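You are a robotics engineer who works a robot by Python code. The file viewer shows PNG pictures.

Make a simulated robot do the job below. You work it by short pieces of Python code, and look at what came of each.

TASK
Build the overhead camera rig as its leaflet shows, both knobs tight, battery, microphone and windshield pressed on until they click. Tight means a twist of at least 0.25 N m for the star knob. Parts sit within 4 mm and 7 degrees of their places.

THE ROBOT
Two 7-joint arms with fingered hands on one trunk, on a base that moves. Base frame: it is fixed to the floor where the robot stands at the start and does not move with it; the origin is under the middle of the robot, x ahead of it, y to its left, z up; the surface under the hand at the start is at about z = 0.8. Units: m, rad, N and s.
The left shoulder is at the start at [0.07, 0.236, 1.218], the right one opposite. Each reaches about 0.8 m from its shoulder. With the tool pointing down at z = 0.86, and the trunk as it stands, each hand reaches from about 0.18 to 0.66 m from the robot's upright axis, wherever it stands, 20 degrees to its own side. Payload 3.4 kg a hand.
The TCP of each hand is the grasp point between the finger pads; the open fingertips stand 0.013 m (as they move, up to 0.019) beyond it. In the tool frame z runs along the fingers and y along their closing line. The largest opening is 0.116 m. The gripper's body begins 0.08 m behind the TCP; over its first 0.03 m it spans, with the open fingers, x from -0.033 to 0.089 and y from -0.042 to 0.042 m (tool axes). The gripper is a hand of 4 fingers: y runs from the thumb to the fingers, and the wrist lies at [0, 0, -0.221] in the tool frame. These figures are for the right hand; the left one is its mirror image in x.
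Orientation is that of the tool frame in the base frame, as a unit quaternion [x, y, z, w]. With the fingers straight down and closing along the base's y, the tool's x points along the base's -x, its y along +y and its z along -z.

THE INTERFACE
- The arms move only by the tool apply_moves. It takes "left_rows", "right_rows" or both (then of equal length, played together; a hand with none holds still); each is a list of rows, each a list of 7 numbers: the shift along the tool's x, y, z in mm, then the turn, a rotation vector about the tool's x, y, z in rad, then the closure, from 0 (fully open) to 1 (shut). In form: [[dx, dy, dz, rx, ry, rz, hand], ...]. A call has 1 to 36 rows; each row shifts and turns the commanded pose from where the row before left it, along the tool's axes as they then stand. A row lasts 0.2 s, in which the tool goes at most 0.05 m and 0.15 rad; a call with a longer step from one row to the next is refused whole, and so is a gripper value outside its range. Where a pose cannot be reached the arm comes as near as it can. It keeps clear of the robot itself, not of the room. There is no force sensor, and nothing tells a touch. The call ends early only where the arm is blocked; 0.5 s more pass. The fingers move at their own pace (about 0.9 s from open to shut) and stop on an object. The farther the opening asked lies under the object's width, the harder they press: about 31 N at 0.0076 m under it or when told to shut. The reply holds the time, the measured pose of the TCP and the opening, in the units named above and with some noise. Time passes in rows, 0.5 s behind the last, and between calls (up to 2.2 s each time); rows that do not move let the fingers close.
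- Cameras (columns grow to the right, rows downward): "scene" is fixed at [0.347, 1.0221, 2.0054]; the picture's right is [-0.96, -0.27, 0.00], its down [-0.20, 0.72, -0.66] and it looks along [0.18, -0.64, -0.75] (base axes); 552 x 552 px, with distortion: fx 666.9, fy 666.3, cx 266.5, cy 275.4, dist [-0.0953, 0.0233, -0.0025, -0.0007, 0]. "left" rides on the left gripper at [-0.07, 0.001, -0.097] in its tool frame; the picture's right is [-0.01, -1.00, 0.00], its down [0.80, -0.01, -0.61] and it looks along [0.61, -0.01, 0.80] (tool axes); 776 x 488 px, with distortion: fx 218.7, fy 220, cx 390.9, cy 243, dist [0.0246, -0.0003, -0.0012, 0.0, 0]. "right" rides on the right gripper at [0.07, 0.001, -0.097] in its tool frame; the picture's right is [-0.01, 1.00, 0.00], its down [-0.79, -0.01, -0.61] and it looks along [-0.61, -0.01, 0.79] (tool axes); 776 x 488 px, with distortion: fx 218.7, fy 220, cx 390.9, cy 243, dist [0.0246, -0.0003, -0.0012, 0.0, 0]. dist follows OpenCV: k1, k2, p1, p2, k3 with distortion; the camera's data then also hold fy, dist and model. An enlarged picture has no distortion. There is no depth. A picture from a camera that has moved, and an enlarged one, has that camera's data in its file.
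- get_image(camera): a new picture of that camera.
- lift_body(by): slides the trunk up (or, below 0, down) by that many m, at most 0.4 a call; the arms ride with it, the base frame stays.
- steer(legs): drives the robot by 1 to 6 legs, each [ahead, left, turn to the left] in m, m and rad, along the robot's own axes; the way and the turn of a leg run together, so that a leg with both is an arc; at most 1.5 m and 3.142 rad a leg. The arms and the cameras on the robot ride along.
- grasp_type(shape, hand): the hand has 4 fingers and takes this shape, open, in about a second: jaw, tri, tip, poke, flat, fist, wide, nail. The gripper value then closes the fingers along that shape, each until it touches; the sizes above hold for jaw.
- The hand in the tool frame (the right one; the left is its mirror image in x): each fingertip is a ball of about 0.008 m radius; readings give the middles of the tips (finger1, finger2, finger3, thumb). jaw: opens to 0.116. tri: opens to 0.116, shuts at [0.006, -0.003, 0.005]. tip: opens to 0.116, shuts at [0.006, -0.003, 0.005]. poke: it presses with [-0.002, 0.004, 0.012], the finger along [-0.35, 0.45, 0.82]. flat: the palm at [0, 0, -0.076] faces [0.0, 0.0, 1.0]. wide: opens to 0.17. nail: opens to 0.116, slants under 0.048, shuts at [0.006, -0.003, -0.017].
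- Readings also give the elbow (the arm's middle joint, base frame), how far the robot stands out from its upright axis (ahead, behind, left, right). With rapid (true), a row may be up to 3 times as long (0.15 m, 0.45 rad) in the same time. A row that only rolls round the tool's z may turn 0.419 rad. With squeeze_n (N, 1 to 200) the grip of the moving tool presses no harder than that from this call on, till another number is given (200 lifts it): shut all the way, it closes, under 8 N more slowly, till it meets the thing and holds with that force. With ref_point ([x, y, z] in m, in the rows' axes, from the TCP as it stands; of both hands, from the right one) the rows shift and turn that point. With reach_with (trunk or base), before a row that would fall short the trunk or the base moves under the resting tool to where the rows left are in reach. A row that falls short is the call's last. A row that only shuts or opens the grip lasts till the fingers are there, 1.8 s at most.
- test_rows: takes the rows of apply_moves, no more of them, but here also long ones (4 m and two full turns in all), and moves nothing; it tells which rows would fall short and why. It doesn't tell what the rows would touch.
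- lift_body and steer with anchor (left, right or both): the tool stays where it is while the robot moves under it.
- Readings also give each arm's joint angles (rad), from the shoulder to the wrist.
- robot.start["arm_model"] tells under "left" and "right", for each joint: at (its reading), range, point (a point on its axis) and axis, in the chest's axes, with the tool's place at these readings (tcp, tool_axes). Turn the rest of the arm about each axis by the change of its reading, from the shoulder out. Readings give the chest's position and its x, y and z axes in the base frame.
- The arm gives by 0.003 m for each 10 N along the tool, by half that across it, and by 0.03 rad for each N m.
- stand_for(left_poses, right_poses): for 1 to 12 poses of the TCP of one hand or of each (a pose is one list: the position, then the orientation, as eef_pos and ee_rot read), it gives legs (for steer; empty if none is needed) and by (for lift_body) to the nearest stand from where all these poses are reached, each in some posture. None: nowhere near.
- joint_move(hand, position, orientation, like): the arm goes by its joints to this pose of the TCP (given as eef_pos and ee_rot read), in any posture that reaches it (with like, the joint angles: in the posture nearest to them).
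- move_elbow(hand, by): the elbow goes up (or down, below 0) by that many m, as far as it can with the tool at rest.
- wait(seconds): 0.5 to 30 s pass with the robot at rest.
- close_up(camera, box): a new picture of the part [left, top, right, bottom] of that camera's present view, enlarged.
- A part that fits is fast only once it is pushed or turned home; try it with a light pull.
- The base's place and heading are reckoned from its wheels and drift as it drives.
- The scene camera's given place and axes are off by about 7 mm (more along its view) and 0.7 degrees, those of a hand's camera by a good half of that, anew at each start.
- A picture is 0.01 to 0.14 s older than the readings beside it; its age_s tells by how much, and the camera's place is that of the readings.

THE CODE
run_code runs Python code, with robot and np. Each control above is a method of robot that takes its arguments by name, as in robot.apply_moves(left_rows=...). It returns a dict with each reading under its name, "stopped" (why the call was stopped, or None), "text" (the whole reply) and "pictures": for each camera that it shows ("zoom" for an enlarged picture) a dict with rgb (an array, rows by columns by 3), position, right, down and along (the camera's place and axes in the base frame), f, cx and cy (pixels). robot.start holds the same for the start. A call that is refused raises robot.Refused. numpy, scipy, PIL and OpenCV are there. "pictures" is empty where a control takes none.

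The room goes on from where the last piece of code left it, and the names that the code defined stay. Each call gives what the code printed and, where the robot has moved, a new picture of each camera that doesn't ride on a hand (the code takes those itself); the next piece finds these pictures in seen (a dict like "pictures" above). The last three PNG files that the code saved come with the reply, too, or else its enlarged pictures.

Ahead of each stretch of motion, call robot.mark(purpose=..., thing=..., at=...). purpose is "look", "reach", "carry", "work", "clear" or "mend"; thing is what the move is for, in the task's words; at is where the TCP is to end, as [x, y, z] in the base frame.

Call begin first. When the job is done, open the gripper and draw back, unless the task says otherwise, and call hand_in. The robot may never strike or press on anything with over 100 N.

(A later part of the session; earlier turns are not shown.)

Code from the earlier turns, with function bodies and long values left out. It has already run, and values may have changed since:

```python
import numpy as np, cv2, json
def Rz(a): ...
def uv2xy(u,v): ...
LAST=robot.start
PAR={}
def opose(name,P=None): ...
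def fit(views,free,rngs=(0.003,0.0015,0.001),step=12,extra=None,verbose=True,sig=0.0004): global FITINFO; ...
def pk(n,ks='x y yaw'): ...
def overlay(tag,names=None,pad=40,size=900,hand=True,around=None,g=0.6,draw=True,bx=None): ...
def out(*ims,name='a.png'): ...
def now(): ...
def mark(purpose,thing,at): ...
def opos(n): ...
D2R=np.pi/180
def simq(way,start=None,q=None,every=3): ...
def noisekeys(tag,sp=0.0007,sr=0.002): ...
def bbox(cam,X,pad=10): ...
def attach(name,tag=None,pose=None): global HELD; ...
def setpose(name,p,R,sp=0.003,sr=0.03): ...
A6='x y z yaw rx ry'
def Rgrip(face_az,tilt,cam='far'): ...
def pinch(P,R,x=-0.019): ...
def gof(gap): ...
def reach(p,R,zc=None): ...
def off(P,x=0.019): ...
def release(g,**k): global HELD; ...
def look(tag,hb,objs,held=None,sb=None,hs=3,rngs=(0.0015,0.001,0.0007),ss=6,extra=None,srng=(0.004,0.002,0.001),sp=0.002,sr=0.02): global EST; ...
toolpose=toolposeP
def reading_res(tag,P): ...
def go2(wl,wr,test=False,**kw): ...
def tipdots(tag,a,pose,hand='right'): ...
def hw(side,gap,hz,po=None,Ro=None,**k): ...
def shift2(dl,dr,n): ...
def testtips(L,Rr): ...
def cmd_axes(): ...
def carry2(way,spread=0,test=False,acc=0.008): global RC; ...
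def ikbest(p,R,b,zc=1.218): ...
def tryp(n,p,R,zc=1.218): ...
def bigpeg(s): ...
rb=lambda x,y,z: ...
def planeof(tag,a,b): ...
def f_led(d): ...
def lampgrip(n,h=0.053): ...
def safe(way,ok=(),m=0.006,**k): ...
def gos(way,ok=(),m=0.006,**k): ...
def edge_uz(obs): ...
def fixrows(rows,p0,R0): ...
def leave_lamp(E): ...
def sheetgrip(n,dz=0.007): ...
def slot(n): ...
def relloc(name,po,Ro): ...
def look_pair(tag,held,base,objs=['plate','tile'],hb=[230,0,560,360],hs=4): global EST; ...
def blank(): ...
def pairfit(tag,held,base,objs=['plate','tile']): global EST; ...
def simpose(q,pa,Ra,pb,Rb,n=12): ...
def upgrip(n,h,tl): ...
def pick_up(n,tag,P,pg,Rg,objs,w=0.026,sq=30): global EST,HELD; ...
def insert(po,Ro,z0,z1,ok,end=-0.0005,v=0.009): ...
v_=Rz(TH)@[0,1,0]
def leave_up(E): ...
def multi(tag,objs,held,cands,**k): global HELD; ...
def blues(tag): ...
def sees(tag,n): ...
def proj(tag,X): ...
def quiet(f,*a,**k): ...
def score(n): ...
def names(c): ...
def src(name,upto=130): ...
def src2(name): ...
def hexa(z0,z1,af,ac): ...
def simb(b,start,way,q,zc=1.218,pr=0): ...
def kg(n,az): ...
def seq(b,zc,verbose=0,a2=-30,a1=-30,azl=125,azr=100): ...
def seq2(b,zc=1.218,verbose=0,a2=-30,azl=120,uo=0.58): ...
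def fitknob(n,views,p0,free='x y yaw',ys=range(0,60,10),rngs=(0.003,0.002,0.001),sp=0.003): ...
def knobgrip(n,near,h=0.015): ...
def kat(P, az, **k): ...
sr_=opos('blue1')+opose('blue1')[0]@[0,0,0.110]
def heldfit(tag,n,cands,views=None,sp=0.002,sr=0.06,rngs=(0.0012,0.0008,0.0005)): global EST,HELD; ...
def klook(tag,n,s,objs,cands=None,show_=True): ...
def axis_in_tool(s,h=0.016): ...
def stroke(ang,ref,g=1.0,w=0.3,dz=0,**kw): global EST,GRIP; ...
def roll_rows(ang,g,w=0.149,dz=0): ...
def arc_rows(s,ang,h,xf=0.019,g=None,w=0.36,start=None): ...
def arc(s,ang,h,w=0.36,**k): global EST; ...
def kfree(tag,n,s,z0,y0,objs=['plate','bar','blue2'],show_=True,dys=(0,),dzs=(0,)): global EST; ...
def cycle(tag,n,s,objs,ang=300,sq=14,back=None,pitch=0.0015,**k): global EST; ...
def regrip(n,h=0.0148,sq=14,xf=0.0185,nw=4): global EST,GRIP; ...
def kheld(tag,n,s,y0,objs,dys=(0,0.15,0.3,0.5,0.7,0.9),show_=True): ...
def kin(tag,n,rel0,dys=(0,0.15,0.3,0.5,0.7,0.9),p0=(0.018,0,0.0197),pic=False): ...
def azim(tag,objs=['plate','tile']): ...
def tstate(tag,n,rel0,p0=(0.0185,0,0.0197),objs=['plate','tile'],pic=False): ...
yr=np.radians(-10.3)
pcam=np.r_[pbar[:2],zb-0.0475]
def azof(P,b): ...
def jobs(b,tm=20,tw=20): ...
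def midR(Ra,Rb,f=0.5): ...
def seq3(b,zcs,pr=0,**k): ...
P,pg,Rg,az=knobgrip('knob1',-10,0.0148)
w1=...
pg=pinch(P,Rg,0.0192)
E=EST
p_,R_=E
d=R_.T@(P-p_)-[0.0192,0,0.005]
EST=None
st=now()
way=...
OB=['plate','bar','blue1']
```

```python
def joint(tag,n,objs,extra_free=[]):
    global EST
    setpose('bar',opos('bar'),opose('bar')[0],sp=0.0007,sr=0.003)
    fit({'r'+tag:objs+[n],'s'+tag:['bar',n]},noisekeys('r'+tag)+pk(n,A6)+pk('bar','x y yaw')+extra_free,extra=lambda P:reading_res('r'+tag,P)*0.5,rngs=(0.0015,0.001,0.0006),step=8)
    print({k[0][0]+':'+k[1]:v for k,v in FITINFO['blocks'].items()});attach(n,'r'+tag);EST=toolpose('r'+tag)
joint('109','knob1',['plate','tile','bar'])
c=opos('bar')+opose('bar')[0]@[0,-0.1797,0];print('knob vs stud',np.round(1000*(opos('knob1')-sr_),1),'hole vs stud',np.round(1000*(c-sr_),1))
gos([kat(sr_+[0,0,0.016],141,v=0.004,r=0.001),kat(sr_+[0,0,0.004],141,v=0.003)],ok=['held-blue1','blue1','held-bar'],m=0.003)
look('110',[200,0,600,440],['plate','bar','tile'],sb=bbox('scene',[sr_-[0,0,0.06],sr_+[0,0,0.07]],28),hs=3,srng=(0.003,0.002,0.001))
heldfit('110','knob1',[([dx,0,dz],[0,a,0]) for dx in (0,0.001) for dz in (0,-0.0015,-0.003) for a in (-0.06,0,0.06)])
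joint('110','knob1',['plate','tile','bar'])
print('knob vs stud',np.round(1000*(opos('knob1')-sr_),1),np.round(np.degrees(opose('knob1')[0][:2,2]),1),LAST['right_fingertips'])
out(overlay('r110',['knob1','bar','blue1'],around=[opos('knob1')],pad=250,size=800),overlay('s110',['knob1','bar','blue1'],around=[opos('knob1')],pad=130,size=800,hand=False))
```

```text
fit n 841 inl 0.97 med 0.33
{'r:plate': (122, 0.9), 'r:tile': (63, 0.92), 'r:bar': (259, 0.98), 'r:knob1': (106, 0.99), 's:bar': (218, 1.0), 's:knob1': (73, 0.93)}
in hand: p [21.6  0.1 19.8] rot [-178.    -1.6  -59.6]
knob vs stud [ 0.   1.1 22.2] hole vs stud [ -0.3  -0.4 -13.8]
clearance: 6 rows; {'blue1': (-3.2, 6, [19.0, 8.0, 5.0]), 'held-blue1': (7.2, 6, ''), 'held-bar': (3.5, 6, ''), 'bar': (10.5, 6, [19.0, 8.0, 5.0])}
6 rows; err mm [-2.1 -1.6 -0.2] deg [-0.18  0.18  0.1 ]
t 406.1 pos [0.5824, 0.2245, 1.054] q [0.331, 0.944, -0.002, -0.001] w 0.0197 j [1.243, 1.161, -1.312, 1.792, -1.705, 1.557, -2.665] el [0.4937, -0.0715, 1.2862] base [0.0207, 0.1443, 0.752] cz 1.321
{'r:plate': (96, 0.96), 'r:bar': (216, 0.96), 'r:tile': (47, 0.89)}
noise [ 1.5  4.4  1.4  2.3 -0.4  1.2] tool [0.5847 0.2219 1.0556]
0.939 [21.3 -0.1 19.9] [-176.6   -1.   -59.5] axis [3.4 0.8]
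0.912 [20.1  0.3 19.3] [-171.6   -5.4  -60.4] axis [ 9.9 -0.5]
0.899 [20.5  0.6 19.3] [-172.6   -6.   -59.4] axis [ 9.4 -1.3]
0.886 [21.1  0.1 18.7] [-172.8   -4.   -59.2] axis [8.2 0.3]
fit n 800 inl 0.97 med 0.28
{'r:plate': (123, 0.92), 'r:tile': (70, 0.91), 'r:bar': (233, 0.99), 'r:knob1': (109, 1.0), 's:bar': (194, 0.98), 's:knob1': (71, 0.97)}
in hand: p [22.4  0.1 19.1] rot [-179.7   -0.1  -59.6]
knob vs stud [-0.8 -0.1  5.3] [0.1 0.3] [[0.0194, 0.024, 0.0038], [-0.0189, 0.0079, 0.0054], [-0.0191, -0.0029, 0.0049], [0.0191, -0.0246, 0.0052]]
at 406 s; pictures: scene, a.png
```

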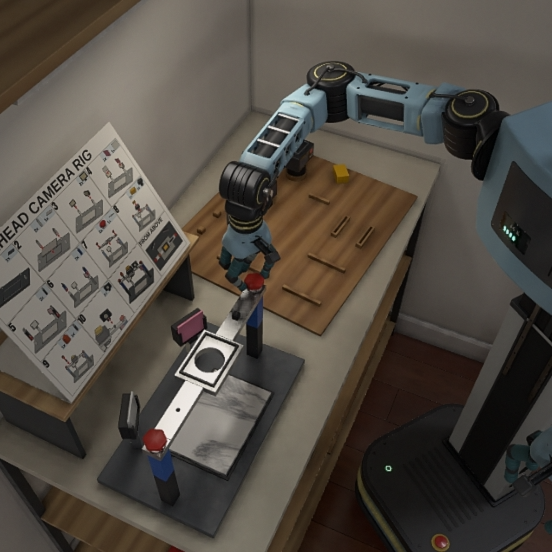

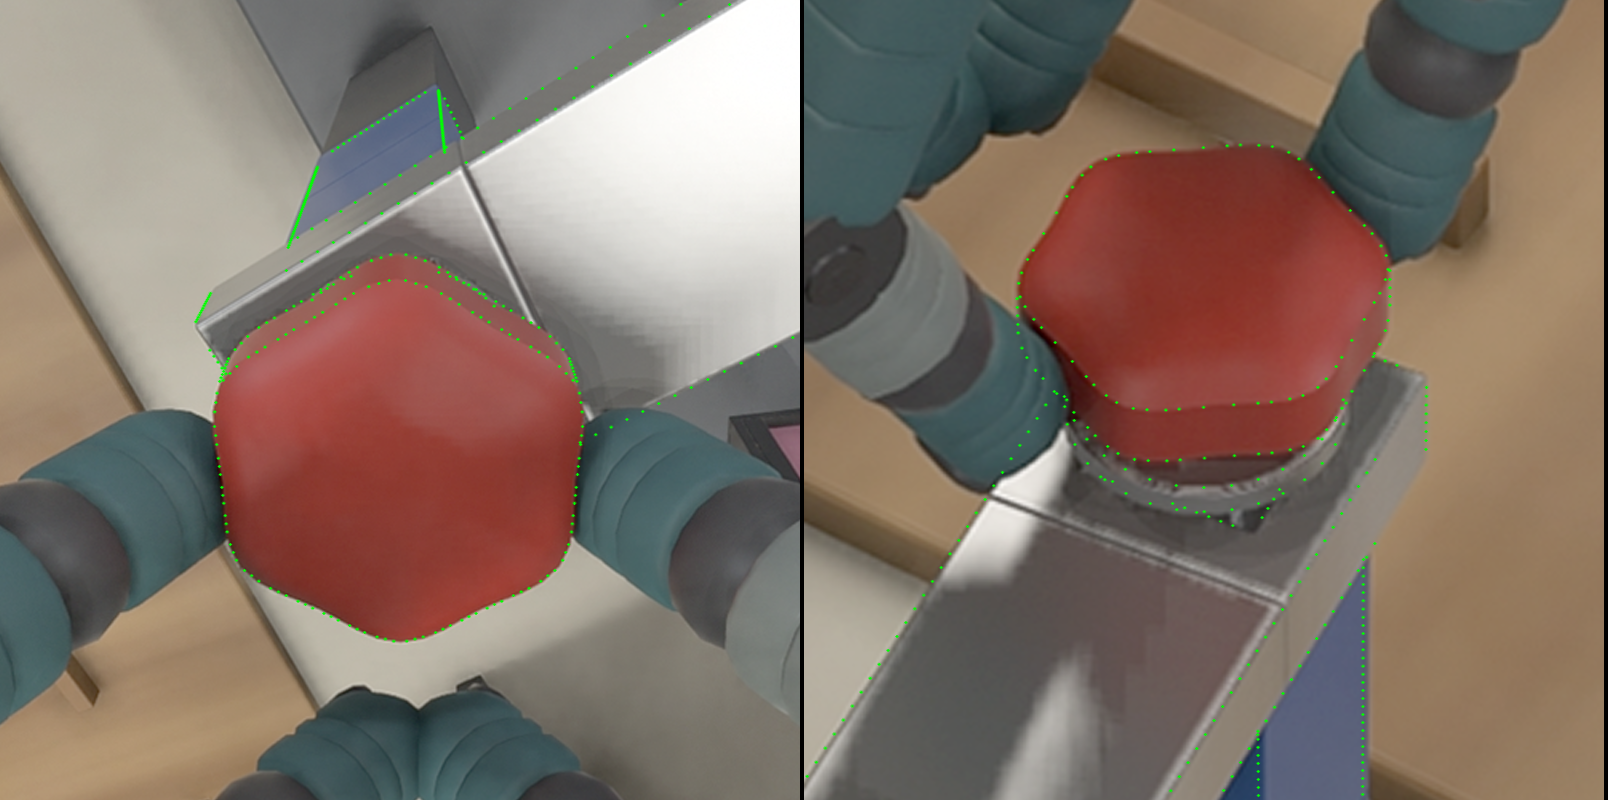

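```python
mark('work','star knob',now()[0])
y0=PAR['knob1.yaw'];c=np.r_[0.5676,0.2365,sr_[2]]
stroke(np.radians(300),[0.0215,0,0],w=0.149,dz=0.0012);print(LAST['right_fingertips'])
ra,ia=kin('111a','knob1',0,dys=(0,0.3,0.6),p0=(0.022,0,0.019),pic=True)
release(gof(0.052),n=2);EST=None
arc(c,-np.radians(300),0.0043+0.0148)
kfree('111','knob1',sr_,0.0043,y0-np.radians(300),OB,dys=(0,0.3,0.6),dzs=(0,0.001))
```

```text
36 rows; turn short by deg [-0.26  0.29  0.21] axis moved mm [-0.2  0.7 -0.3]
t 413.9 pos [0.5854, 0.2465, 1.0537] q [-0.187, 0.982, -0.003, 0.001] w 0.0207 j [1.134, 1.059, -1.152, 1.73, -1.777, 1.639, 2.571] el [0.4978, -0.0472, 1.263] base [0.0207, 0.1443, 0.752] cz 1.3178
[[0.0194, 0.024, 0.0038], [-0.0187, 0.008, 0.0042], [-0.0191, -0.0029, 0.0049], [0.0176, -0.0231, 0.0036]]
score 1.0 in tool [23.4  0.1 19. ] rel yaw 4.0 world yaw mod 60 25.2 tool az -158.81
w 0.0519 tips [[0.0195, 0.0342, 0.0049], [-0.0186, 0.0334, 0.0044], [-0.0186, -0.0338, 0.0051], [0.0194, -0.0332, 0.005]] pos [0.585, 0.2466, 1.0539]
17 rows
t 419.3 pos [0.5833, 0.2269, 1.0554] q [0.327, 0.945, 0.001, 0.002] w 0.052 j [1.234, 1.154, -1.295, 1.794, -1.716, 1.564, -2.667] el [0.4947, -0.0693, 1.2827] base [0.0207, 0.1443, 0.752] cz 1.3201
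{'r:plate': (134, 0.94), 'r:bar': (238, 1.0), 'r:knob1': (113, 0.98), 's:bar': (190, 0.97), 's:knob1': (90, 0.98)}
knob vs stud [ 0.1 -0.4  4.3] yaw -94.7 in tool [20.2 -1.7 20.6] rel yaw 3.9
at 419 s; pictures: scene, a.png
```

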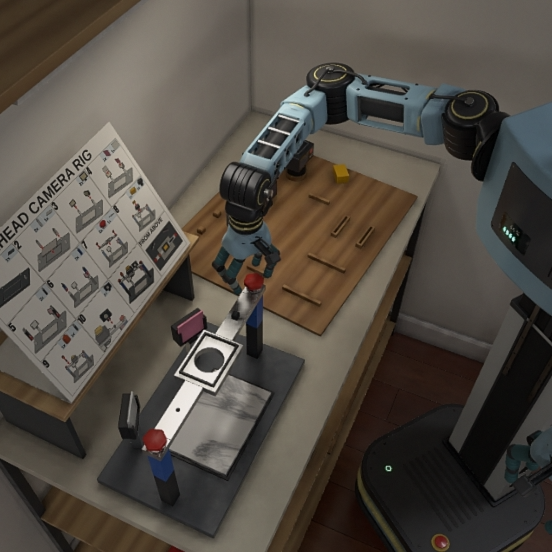

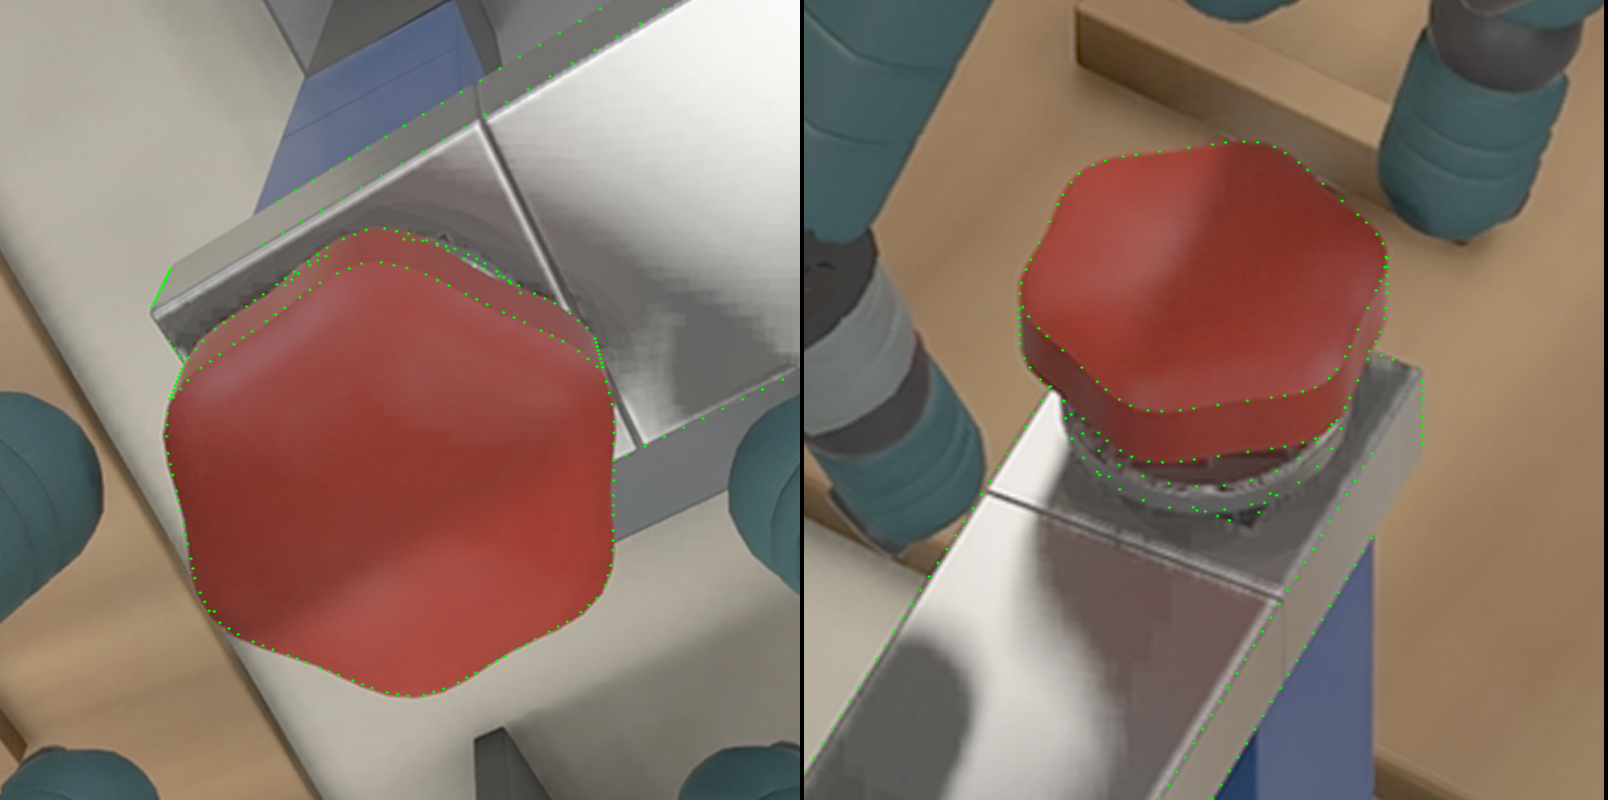

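```python
def cycle(tag,n,s,objs,ang=300,sq=18,back=None,pitch=0.0014,nw=6,**k):
    global EST
    z0=opos(n)[2]-s[2];y0=PAR[n+'.yaw'];c=np.r_[opos(n)[:2],s[2]]
    regrip(n,sq=sq,nw=nw)
    stroke(np.radians(ang),[0.0185,0,0],w=0.149,dz=pitch*ang/360*0.8);print(LAST['right_fingertips'])
    release(gof(0.052),n=2)
    z1=max(0,z0-pitch*ang/360)
    arc(c,-np.radians(back or ang),z1+0.0148)
    kfree(tag,n,s,z1,y0-np.radians(ang),objs,**k)
for tg in ('112','113','114'):
    if score('knob1')<0.9 or opos('knob1')[2]-sr_[2]<0.0016: print('stop');break
    cycle(tg,'knob1',sr_,OB,dys=(0,0.3,0.6),dzs=(0,0.001),show_=(tg=='114'))
```

```text
shift [ 1.7 -1.7  0.8]
w 0.0217 [[0.0194, 0.0238, 0.0038], [-0.0191, 0.0065, 0.0037], [-0.0187, -0.0052, 0.0037], [0.0193, -0.0233, 0.004]]
36 rows; turn short by deg [0.21 0.41 0.1 ] axis moved mm [-0.3  0.6 -0. ]
t 430.7 pos [0.5841, 0.2461, 1.0539] q [-0.187, 0.982, 0.002, 0.004] w 0.0214 j [1.127, 1.073, -1.154, 1.752, -1.777, 1.621, 2.578] el [0.4969, -0.0519, 1.2603] base [0.0207, 0.1443, 0.752] cz 1.3205
[[0.0194, 0.0238, 0.0038], [-0.0191, 0.0065, 0.0037], [-0.0187, -0.0039, 0.0035], [0.0182, -0.0234, 0.004]]
w 0.0519 tips [[0.0191, 0.0337, 0.0059], [-0.0196, 0.0344, 0.0055], [-0.0187, -0.0343, 0.0051], [0.018, -0.0341, 0.0054]] pos [0.5846, 0.246, 1.054]
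17 rows
t 436.7 pos [0.5826, 0.2285, 1.0534] q [0.329, 0.944, -0.001, 0.001] w 0.0519 j [1.265, 1.152, -1.328, 1.792, -1.7, 1.562, -2.663] el [0.4951, -0.0694, 1.2864] base [0.0207, 0.1443, 0.752] cz 1.3178
{'r:plate': (135, 0.93), 'r:bar': (237, 1.0), 'r:knob1': (115, 1.0), 's:bar': (184, 0.98), 's:knob1': (88, 0.97)}
knob vs stud [ 0.1 -0.4  2.9] yaw -27.8 in tool [18.6 -0.5 20.7] rel yaw 10.8
shift [ 0.1 -0.6  0.9]
w 0.0215 [[0.0185, 0.0239, 0.004], [-0.0186, 0.0035, 0.0039], [-0.0189, -0.0068, 0.0032], [0.0179, -0.022, 0.0037]]
36 rows; turn short by deg [ 0.25  0.06 -0.15] axis moved mm [ 1.1 -0.1  1.6]
t 447.2 pos [0.5847, 0.2455, 1.053] q [-0.187, 0.982, 0.0, 0.0] w 0.0217 j [1.124, 1.07, -1.148, 1.74, -1.773, 1.628, 2.569] el [0.4964, -0.0511, 1.263] base [0.0207, 0.1443, 0.752] cz 1.3186
[[0.0185, 0.0239, 0.004], [-0.0186, 0.0035, 0.0039], [-0.0189, -0.0068, 0.0032], [0.0194, -0.0236, 0.0032]]
w 0.0519 tips [[0.019, 0.0353, 0.0047], [-0.0188, 0.0336, 0.005], [-0.0191, -0.0338, 0.0049], [0.0195, -0.0342, 0.0049]] pos [0.5835, 0.246, 1.0535]
17 rows
t 452.6 pos [0.5831, 0.2276, 1.051] q [0.328, 0.945, 0.001, 0.002] w 0.052 j [1.197, 1.152, -1.269, 1.791, -1.728, 1.56, -2.674] el [0.4934, -0.0673, 1.2797] base [0.0207, 0.1443, 0.752] cz 1.3222
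{'r:plate': (135, 0.92), 'r:bar': (235, 1.0), 'r:knob1': (116, 1.0), 's:bar': (184, 0.98), 's:knob1': (89, 0.93)}
knob vs stud [-0.  -0.4  2.1] yaw 35.0 in tool [20.6 -1.  19.4] rel yaw 13.5
shift [ 2.2 -1.  -0.4]
w 0.0221 [[0.0187, 0.0251, 0.0041], [-0.0188, 0.0056, 0.0037], [-0.0187, -0.0046, 0.0037], [0.0188, -0.0229, 0.0037]]
36 rows; turn short by deg [0.23 0.04 0.22] axis moved mm [-1.1 -0.6 -0.3]
t 463.6 pos [0.5831, 0.2457, 1.051] q [-0.189, 0.982, 0.002, 0.0] w 0.0221 j [1.121, 1.07, -1.147, 1.745, -1.775, 1.623, 2.569] el [0.4947, -0.0518, 1.2626] base [0.0207, 0.1443, 0.752] cz 1.3183
[[0.0187, 0.0251, 0.0041], [-0.0188, 0.0056, 0.0037], [-0.0187, -0.0046, 0.0037], [0.0188, -0.0229, 0.0037]]
w 0.0528 tips [[0.0194, 0.0346, 0.0043], [-0.0198, 0.0332, 0.0052], [-0.0186, -0.0338, 0.0043], [0.0184, -0.0351, 0.0038]] pos [0.5823, 0.2466, 1.0515]
17 rows
t 469.3 pos [0.5845, 0.227, 1.0507] q [0.327, 0.945, 0.001, 0.002] w 0.0527 j [1.229, 1.154, -1.307, 1.789, -1.721, 1.548, -2.672] el [0.4932, -0.0681, 1.2857] base [0.0207, 0.1443, 0.752] cz 1.3228
{'r:plate': (136, 0.96), 'r:bar': (234, 0.97), 'r:knob1': (113, 1.0), 's:bar': (182, 0.99), 's:knob1': (88, 0.97)}
knob vs stud [-0.   0.1  1.5] yaw 97.4 in tool [21.5 -1.6 20.3] rel yaw 16.0
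at 469 s; pictures: scene, a.png
```

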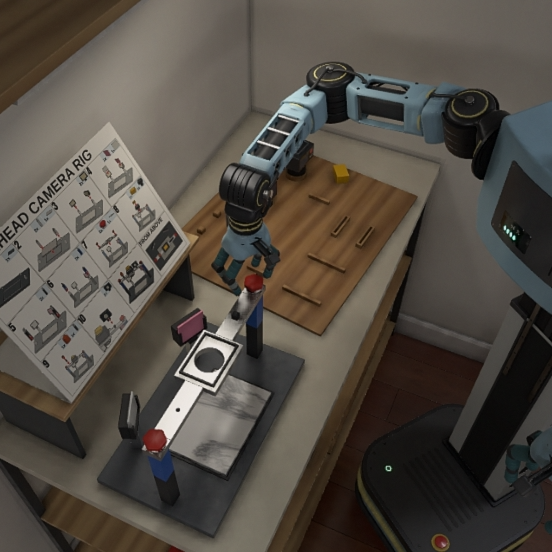

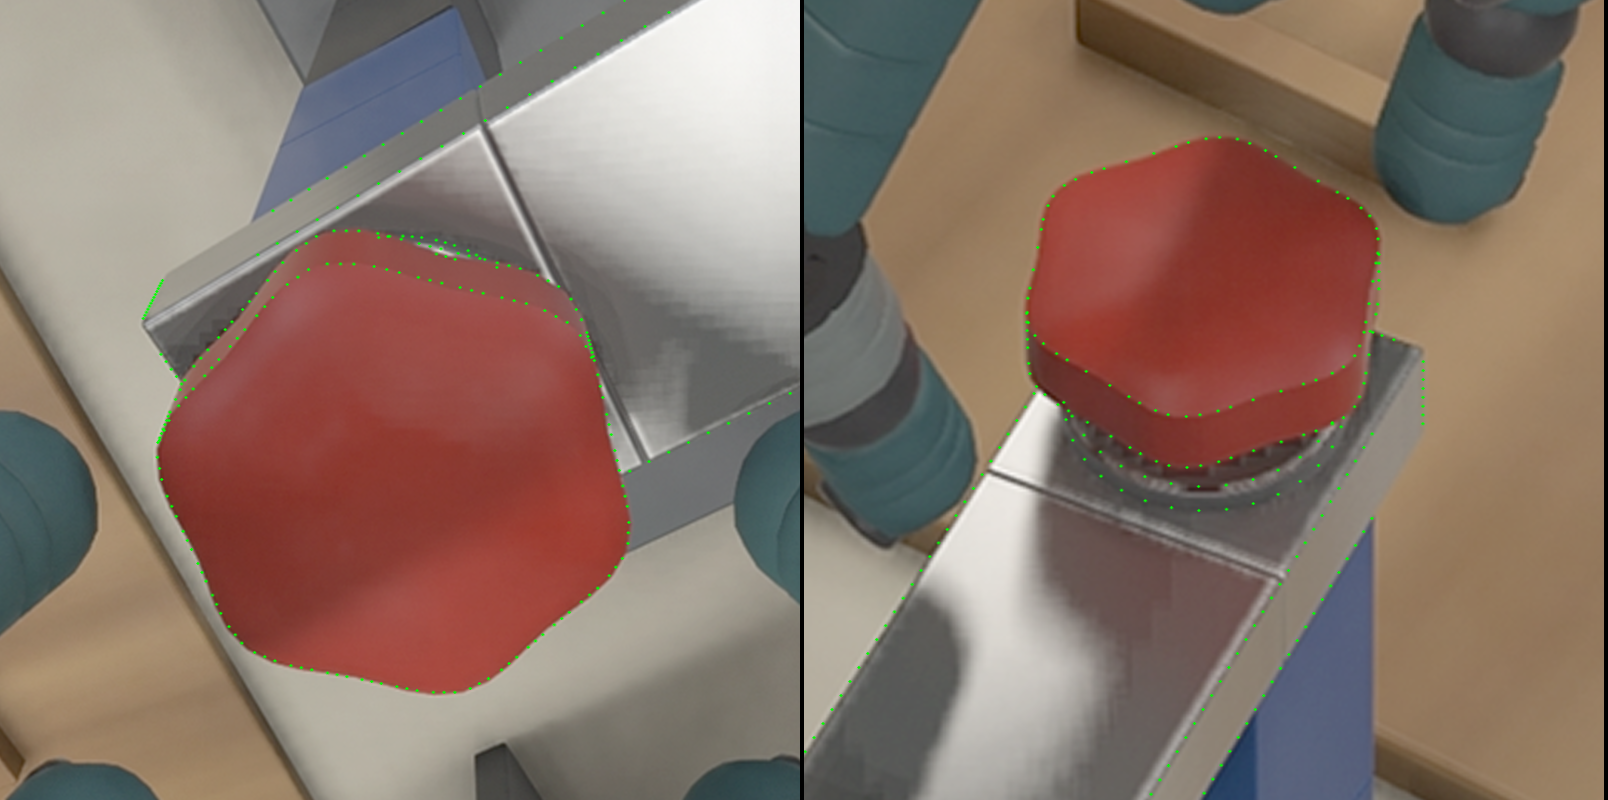

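```python
y0=PAR['knob1.yaw'];c=np.r_[opos('knob1')[:2],sr_[2]]
regrip('knob1',h=0.0146,sq=200,nw=8)
ra,_=kin('115a','knob1',16,dys=(0,0.3,0.6),p0=(0.0185,0,0.0195))
stroke(np.radians(285),[0.0185,0,0],w=0.149,dz=0.0009);print(LAST['right_fingertips'])
rb_,ib=kin('115b','knob1',ra,p0=(0.0185,0,0.0195),pic=True)
yk=PAR['knob1.yaw']
release(gof(0.052),n=2);EST=None
arc(c,-np.radians(90),0.0003+0.0147)
kfree('115','knob1',sr_,0.0003,yk,OB,dys=(0,0.3,0.6))
```

```text
shift [ 3.  -1.5  0.7]
w 0.0197 [[0.0191, 0.0239, 0.0038], [-0.019, 0.004, 0.0047], [-0.0196, -0.0055, 0.0046], [0.0191, -0.0215, 0.0027]]
score 1.0 in tool [18.4  1.  19. ] rel yaw 15.8 world yaw mod 60 37.1 tool az 141.3
34 rows; turn short by deg [ 0.13 -0.17  0.26] axis moved mm [-0.7 -0.3 -0.7]
t 481.5 pos [0.5818, 0.2498, 1.0493] q [-0.315, 0.949, 0.001, 0.001] w 0.0198 j [1.131, 1.058, -1.162, 1.744, -1.778, 1.621, 2.318] el [0.496, -0.0442, 1.26] base [0.0207, 0.1443, 0.752] cz 1.3188
[[0.0191, 0.0239, 0.0038], [-0.019, 0.004, 0.0047], [-0.0196, -0.0055, 0.0046], [0.018, -0.0224, 0.0046]]
score 1.0 in tool [18.7  0.7 19.2] rel yaw 17.5 world yaw mod 60 54.0 tool az -143.41
w 0.0524 tips [[0.0191, 0.0341, 0.0041], [-0.0187, 0.0338, 0.0047], [-0.0185, -0.0338, 0.0052], [0.0181, -0.0342, 0.0036]] pos [0.5807, 0.2521, 1.052]
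7 rows
t 485.5 pos [0.5567, 0.2539, 1.0499] q [0.893, -0.45, 0.001, 0.001] w 0.0524 j [1.164, 1.068, -1.227, 1.822, -1.765, 1.602, 0.836] el [0.4967, -0.0488, 1.2687] base [0.0207, 0.1443, 0.752] cz 1.3222
{'r:plate': (295, 0.98), 'r:bar': (167, 0.96), 'r:knob1': (112, 1.0), 's:bar': (172, 0.98), 's:knob1': (68, 0.93)}
knob vs stud [ 0.3 -0.3 -0. ] yaw -125.2 in tool [17.5  0.4 19.5] rel yaw -11.4
at 485 s; pictures: scene, a.png
```

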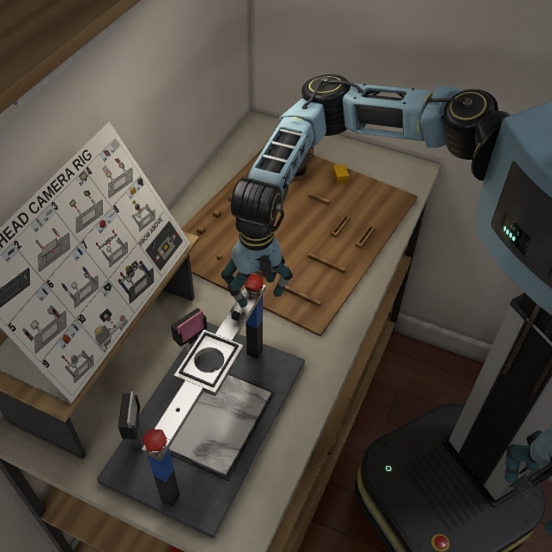

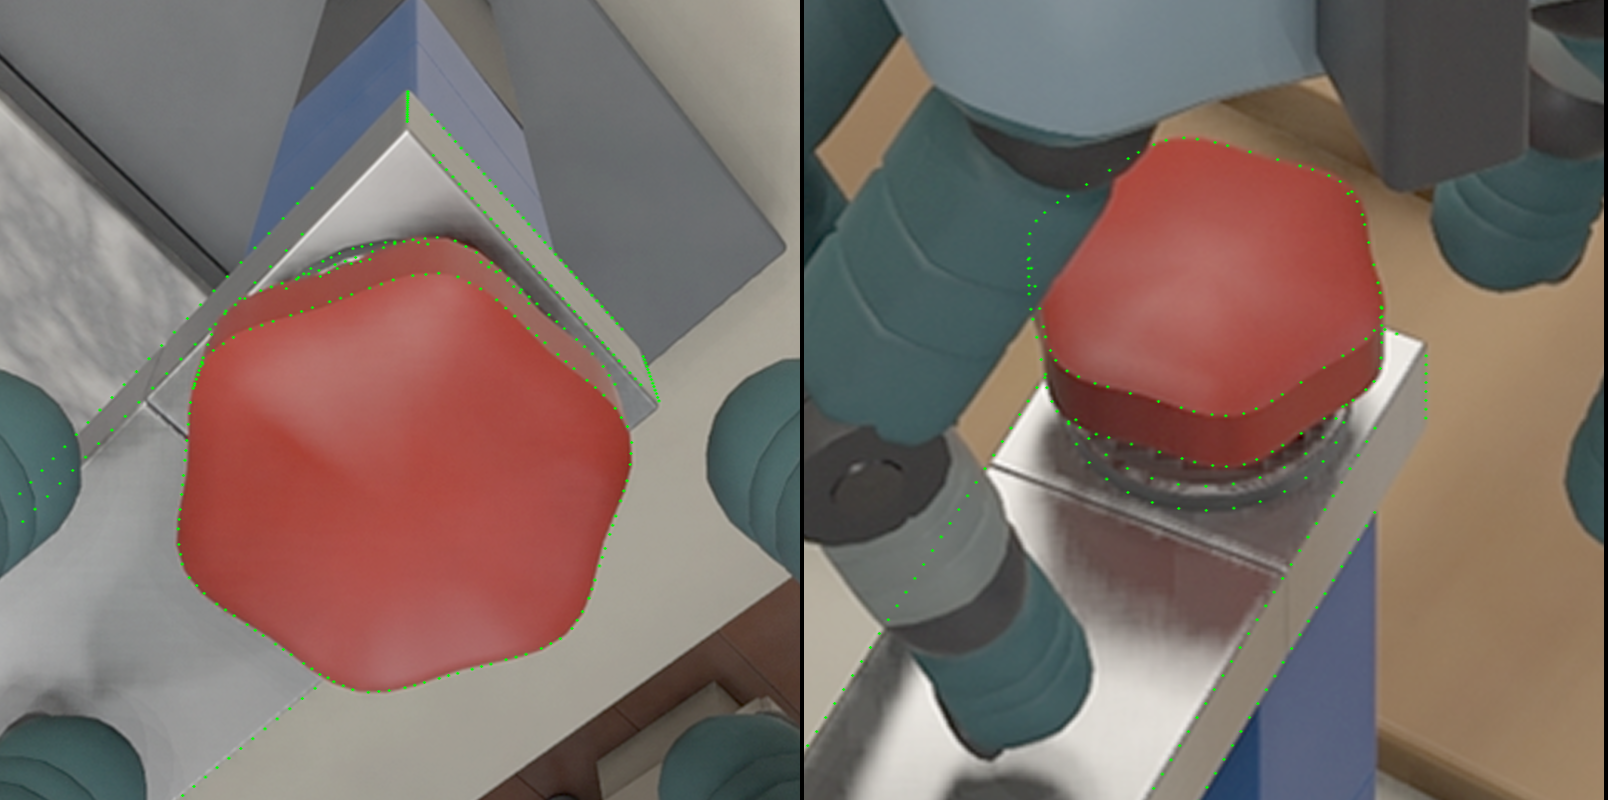

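```python
regrip('knob1',h=0.0147,sq=200,nw=8)
T0_=tstate('116a','knob1',-11.4,pic=True);Tp=T0_;tot=0
for i,a in enumerate((28,14,12,12,10)):
    stroke(np.radians(a),[0.0185,0,0],w=0.12 if a>20 else 0.08);tot+=a
    Tn=tstate('116%s'%'bcdef'[i],'knob1',Tp['rel']+4,pic=True);give=((Tn['az']-(T0_['az']-tot))+180)%360-180
    print('   turned',tot,'give',round(give,2),'knob moved',round(((Tp['az']+Tp['rel'])-(Tn['az']+Tn['rel'])+30)%60-30,1));Tp=Tn
    if give>0.78 or abs(Tn['pin'][0]-0.0185)>0.003: break
out(T0_['im'],Tn['im'])
```

```text
shift [-1.   0.3 -0.2]
w 0.0225 [[0.0191, 0.0224, 0.0048], [-0.0186, 0.0053, 0.0033], [-0.0189, -0.003, 0.0039], [0.0181, -0.0234, 0.0026]]
116a az -53.71 p [ 555.2  251.8 1049.2] | knob score 0.99 in tool [18.3 -0.4 19.4] rel -11.5 knob yaw mod60 54.8 tips [ 22.4 -23.4]
5 rows; turn short by deg [-0.12  0.02  0.5 ] axis moved mm [-1.8  0.2 -0.3]
t 489.7 pos [0.5635, 0.257, 1.0501] q [0.76, -0.649, 0.001, 0.001] w 0.0225 j [1.148, 1.044, -1.201, 1.784, -1.777, 1.616, 1.295] el [0.4974, -0.0412, 1.267] base [0.0207, 0.1443, 0.752] cz 1.3222
116b az -81.25 p [ 563.8  253.6 1050.5] | knob score 1.0 in tool [18.2 -0.3 19.4] rel -7.0 knob yaw mod60 31.8 tips [ 22.4 -23.1]
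   turned 28 give 0.47 knob moved 23.0
4 rows; turn short by deg [ 0.26 -0.09  0.7 ] axis moved mm [1.4 0.  0.8]
t 490.9 pos [0.5692, 0.2572, 1.0509] q [-0.68, 0.733, 0.0, -0.003] w 0.0226 j [1.14, 1.038, -1.185, 1.765, -1.778, 1.621, 1.51] el [0.4971, -0.0398, 1.2659] base [0.0207, 0.1443, 0.752] cz 1.3222
116c az -94.55 p [ 569.1  253.9 1050.3] | knob score 1.0 in tool [18.4 -0.3 19.5] rel -5.5 knob yaw mod60 19.9 tips [ 22.4 -23. ]
   turned 42 give 1.16 knob moved 11.9
at 491 s; pictures: scene, a.png
```

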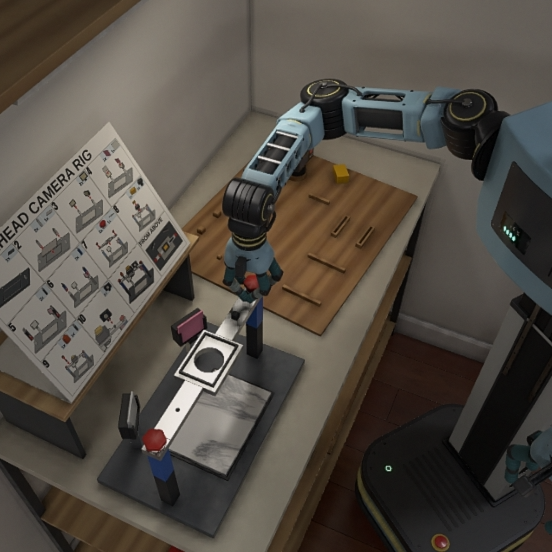

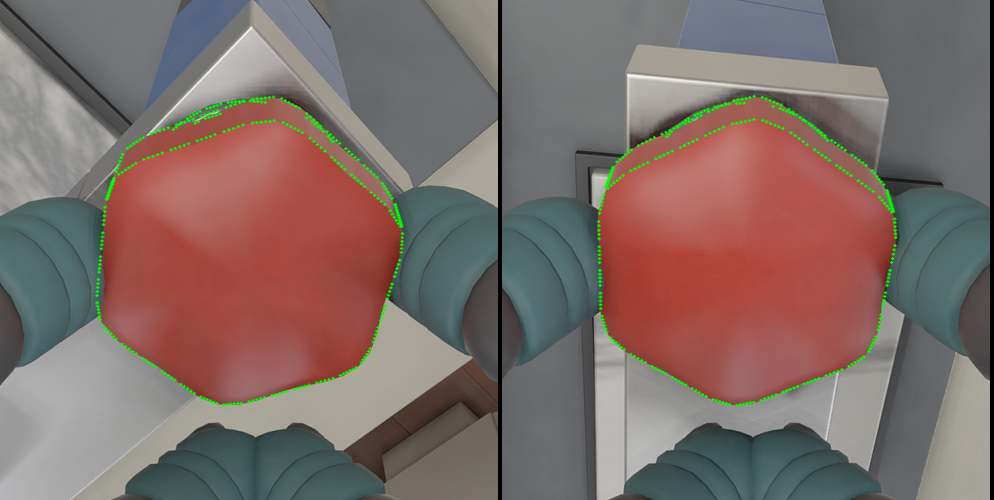

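```python
mark('clear','star knob',now()[0]+[0,0,0.04])
release(gof(0.052),n=2);EST=None
T3_=tstate('116z','knob1',Tn['rel']+1);print('spring-back deg',round(Tn['az']-T3_['az'],2),'mm in tool',np.round(T3_['R'].T@(T3_['p']-Tn['p'])*1000,1))
setpose('knob1',np.r_[0.5677,0.2365,1.0303],Rz(np.radians(T3_['az']+T3_['rel'])));EST=(T3_['p'],T3_['R']);E=EST
bB=np.array(LAST['robot x, y, heading']);q=np.array(LAST['right_joint angles'])
for tl,zc in ((12,1.32),(16,1.32),(8,1.28)):
    Rg=Rgrip(PAR['cam.yaw'],tl*D2R);pg=pinch(opos('cam')+[0,0,0.071],Rg,0);R2=Rgrip(yr,tl*D2R);p2=pinch(pcam+[0,0,0.071],R2,0)
    print(tl,zc,reach(pg,Rg,zc),reach(p2,R2,zc))
    w1=[dict(p=E[0]+[0,0,0.035],r=0.02),dict(p=np.r_[uv2xy(0.58,0.08),1.05],R=midR(E[1],Rg,0.6),r=0.08),dict(p=pg+[-0.01,0.01,0.07],R=Rg),dict(p=pg)]
    q1,s1,w,m,j=simb(bB,E,w1,q,zc,5);print(w,np.round(m,2),j)
    w2=[dict(p=pg+[0,0,0.05]),dict(p=np.r_[uv2xy(0.60,-0.05),1.06],r=0.08),dict(p=np.r_[uv2xy(0.53,0.24),1.145],R=R2,r=0.08),dict(p=p2+[0,0,0.07],R=R2),dict(p=p2)]
    q2,s2,w,m,j=simb(bB,s1,w2,q1,zc,5);print(w,np.round(m,2),j)
```

```text
w 0.0522 tips [[0.0191, 0.0352, 0.005], [-0.0185, 0.0326, 0.0043], [-0.0191, -0.0335, 0.0059], [0.0187, -0.0339, 0.0042]] pos [0.5694, 0.2576, 1.0508]
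116z az -95.58 p [ 569.3  255.5 1050.3] | knob score 0.99 in tool [18.8 -0.5 19.4] rel -4.1 knob yaw mod60 20.3 tips [ 35.2 -33.9]
spring-back deg 1.03 mm in tool [-1.6 -0.   0. ]
12 1.32 0.546 0.518
5 [0.576 0.133 1.07 ] [ 1.1   1.45 -1.16  1.98 -1.7   1.57  1.01] 0.0
10 [ 0.587 -0.056  1.04 ] [ 0.99  2.02 -1.37  2.07 -1.66  1.14  0.1 ] 0.0
15 [ 0.598 -0.24   0.988] [ 1.04  2.15 -1.75  1.68 -1.44  0.78 -0.83] 0.0001
20 [ 0.614 -0.365  0.895] [ 1.81  1.95 -2.54  0.89 -1.08  0.75 -1.71] 0.0002
21 [ 0.615 -0.366  0.884] [ 2.09  2.04 -2.54  0.82 -1.37  0.85 -1.69] 0.0
0.00018062424638952862 [0.87 0.41 0.03 0.42 1.1  0.31 1.29] 0.3107099312346042
5 [ 0.6   -0.272  0.99 ] [ 1.45  2.24 -1.9   1.59 -1.6   0.96 -1.15] 0.0001
10 [ 0.579 -0.098  1.076] [ 1.35  2.23 -1.55  2.15 -1.72  1.25 -0.58] 0.0
15 [0.568 0.09  1.129] [ 1.38  1.69 -1.3   2.22 -1.71  1.6  -0.09] 0.0
20 [0.582 0.283 1.137] [ 1.43  0.94 -1.3   1.75 -1.83  1.77  0.11] 0.0
25 [0.599 0.414 1.07 ] [ 1.41  0.44 -1.39  1.11 -1.96  1.6   0.01] 0.0
26 [0.599 0.414 1.059] [ 1.39  0.44 -1.4   1.1  -1.97  1.58  0.01] 0.0001
0.00014856259311108686 [0.97 0.27 0.12 0.26 0.9  0.24 1.34] 0.22667117135843062
16 1.32 0.536 0.512
5 [0.576 0.133 1.07 ] [ 1.1   1.44 -1.17  1.99 -1.72  1.58  1.03] 0.0
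10 [ 0.587 -0.055  1.04 ] [ 0.99  2.03 -1.38  2.11 -1.73  1.13  0.15] 0.0
15 [ 0.598 -0.24   0.988] [ 1.02  2.18 -1.76  1.74 -1.52  0.7  -0.74] 0.0001
20 [ 0.613 -0.365  0.895] [ 1.65  1.96 -2.48  0.99 -1.    0.6  -1.71] 0.0
21 [ 0.615 -0.366  0.884] [ 1.89  2.02 -2.54  0.93 -1.21  0.68 -1.68] 0.0001
0.00018010428761464198 [1.08 0.38 0.03 0.39 1.1  0.31 1.29] 0.26487278484344423
5 [ 0.6   -0.272  0.99 ] [ 1.21  2.23 -1.86  1.65 -1.52  0.74 -1.09] 0.0
10 [ 0.579 -0.098  1.076] [ 1.07  2.27 -1.43  2.21 -1.72  1.05 -0.49] 0.0
15 [0.568 0.09  1.129] [ 1.06  1.72 -1.01  2.28 -1.76  1.55 -0.03] 0.0
20 [0.582 0.283 1.136] [ 1.21  0.88 -1.03  1.79 -2.03  1.9   0.09] 0.0
25 [0.598 0.414 1.07 ] [ 1.27  0.41 -1.18  1.16 -2.21  1.71 -0.  ] 0.0
26 [0.598 0.414 1.059] [ 1.25  0.41 -1.18  1.16 -2.22  1.68  0.  ] 0.0002
0.0001622965907492641 [1.17 0.25 0.12 0.2  0.64 0.1  1.35] 0.21225060340231128
8 1.28 0.543 0.524
5 [0.576 0.133 1.07 ] [ 1.16  1.46 -1.11  1.98 -1.63  1.67  1.  ] 0.0
10 [ 0.587 -0.056  1.04 ] [ 1.08  2.05 -1.31  2.05 -1.55  1.29  0.01] 0.0
15 [ 0.598 -0.24   0.988] [ 1.15  2.2  -1.67  1.66 -1.42  1.01 -0.9 ] 0.0
20 [ 0.614 -0.365  0.895] [ 1.57  1.93 -2.3   0.91 -1.05  0.88 -1.7 ] 0.0
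21 [ 0.615 -0.366  0.884] [ 1.65  1.9  -2.41  0.85 -1.    0.87 -1.73] 0.0002
0.0001655968997647699 [1.32 0.36 0.16 0.44 1.14 0.22 1.27] 0.22050570797971614
5 [ 0.6   -0.272  0.99 ] [ 1.14  2.21 -1.69  1.56 -1.34  0.99 -1.22] 0.0
10 [ 0.579 -0.098  1.076] [ 1.01  2.26 -1.24  2.09 -1.44  1.22 -0.66] 0.0
15 [0.568 0.09  1.129] [ 0.9   1.69 -0.71  2.14 -1.54  1.68 -0.14] 0.0001
20 [0.582 0.283 1.137] [ 1.3   0.86 -0.99  1.67 -1.87  1.97  0.03] 0.0
25 [0.599 0.414 1.07 ] [ 1.36  0.4  -1.14  1.06 -2.06  1.76 -0.09] 0.0
26 [0.599 0.414 1.059] [ 1.34  0.4  -1.15  1.06 -2.06  1.74 -0.09] 0.0001
0.00013537642366904571 [1.4  0.27 0.27 0.34 0.8  0.03 1.29] 0.2244764520161422
at 492 s; pictures: scene, 1936_zoom.png, 1937_zoom.png, 1938_zoom.png
```

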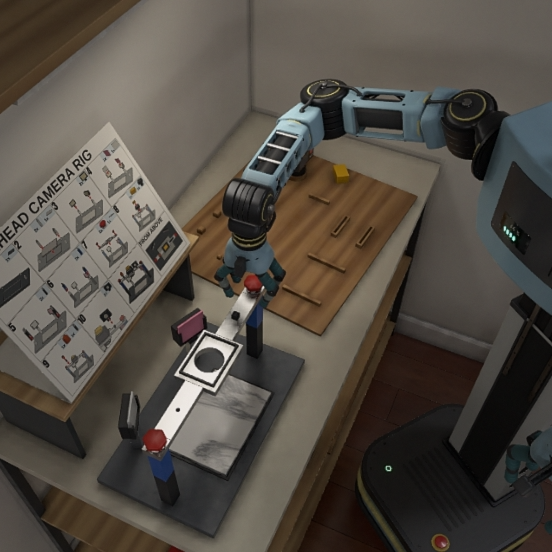

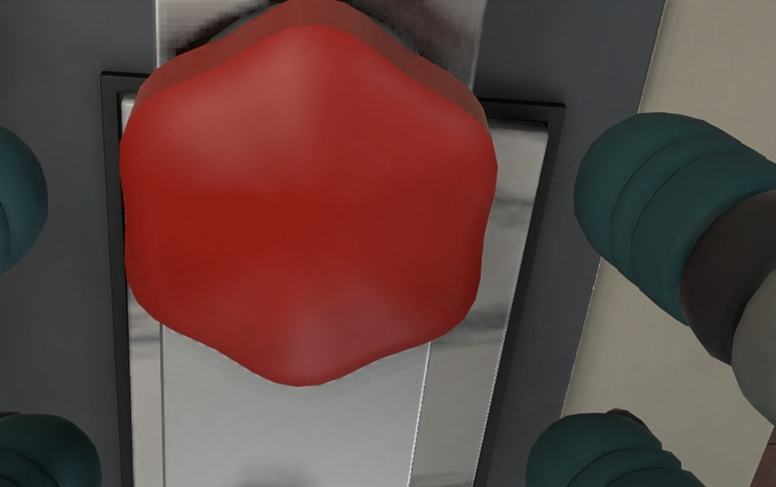

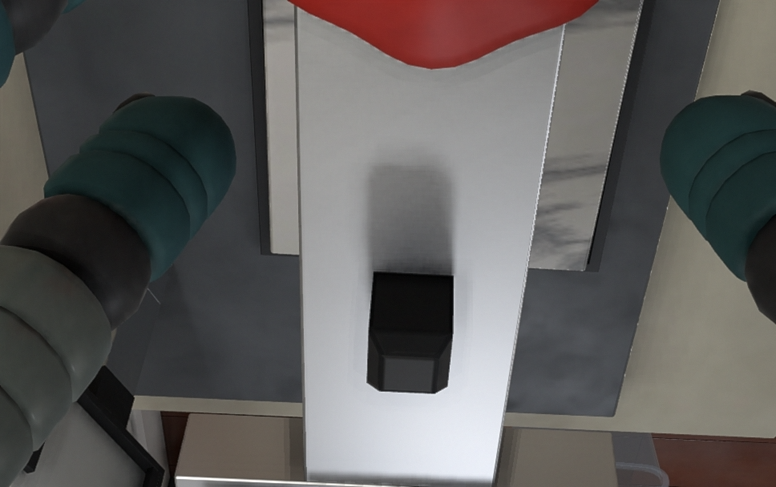

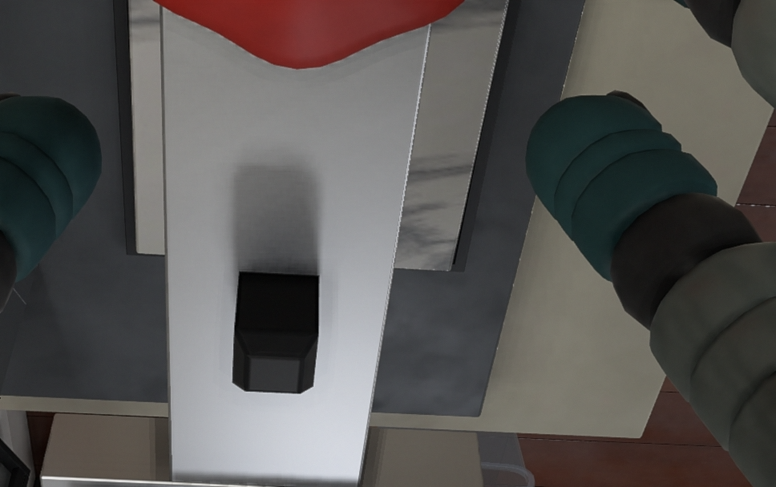

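```python
tl=12;Rg=Rgrip(PAR['cam.yaw'],tl*D2R);P=opos('cam')+[0,0,0.072];pg=pinch(P,Rg,0)
w1=[dict(p=E[0]+[0,0,0.035],v=0.02,r=0.02),dict(p=np.r_[uv2xy(0.58,0.08),1.05],R=midR(E[1],Rg,0.6),g=gof(0.08),v=0.045,r=0.08),dict(p=pg+[-0.012,0.008,0.085],R=Rg,g=gof(0.103),v=0.045,r=0.03),dict(p=pg+[-0.008,0.002,0.048],v=0.02)]
mark('reach','camera',pg)
gos(w1,ok=['knob1','bar','blue1'],m=0.006)
look('117',[130,0,650,460],['tray','cam','mic'],sb=bbox('scene',[opos('cam'),opos('cam')+[0,0,0.15]],28),hs=2.5,srng=(0.006,0.004,0.002,0.001));off(P,0)
out(overlay('r117',['cam','tray','mic','wind','bat']),overlay('s117',['cam']))
```

```text
clearance: 19 rows; {'bar': (15.2, 1, [-19.0, -34.0, 5.0]), 'knob1': (7.9, 1, [19.0, -34.0, 5.0])}
drift fix [-1.4 -0.5 -1.6]
19 rows; err mm [ 0.1 -0.7 -0.5] deg [0.03 0.04 0.05]
t 497.0 pos [0.6098, -0.3618, 0.9326] q [0.984, -0.145, 0.103, 0.015] w 0.1036 j [1.489, 2.049, -2.218, 1.101, -1.138, 0.752, -1.625] el [0.3294, -0.2409, 1.3134] base [0.0207, 0.1443, 0.752] cz 1.3233
{'r:tray': (63, 0.97), 'r:cam': (264, 0.92), 'r:mic': (103, 1.0)}
noise [-0.3 -1.9  4.   1.  -0.7 -0.6] tool [ 0.6073 -0.3647  0.9321]
pinch offset (tool axes, mm) [-2.1 -0.6 47.6]
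at 497 s; pictures: scene, a.png
```

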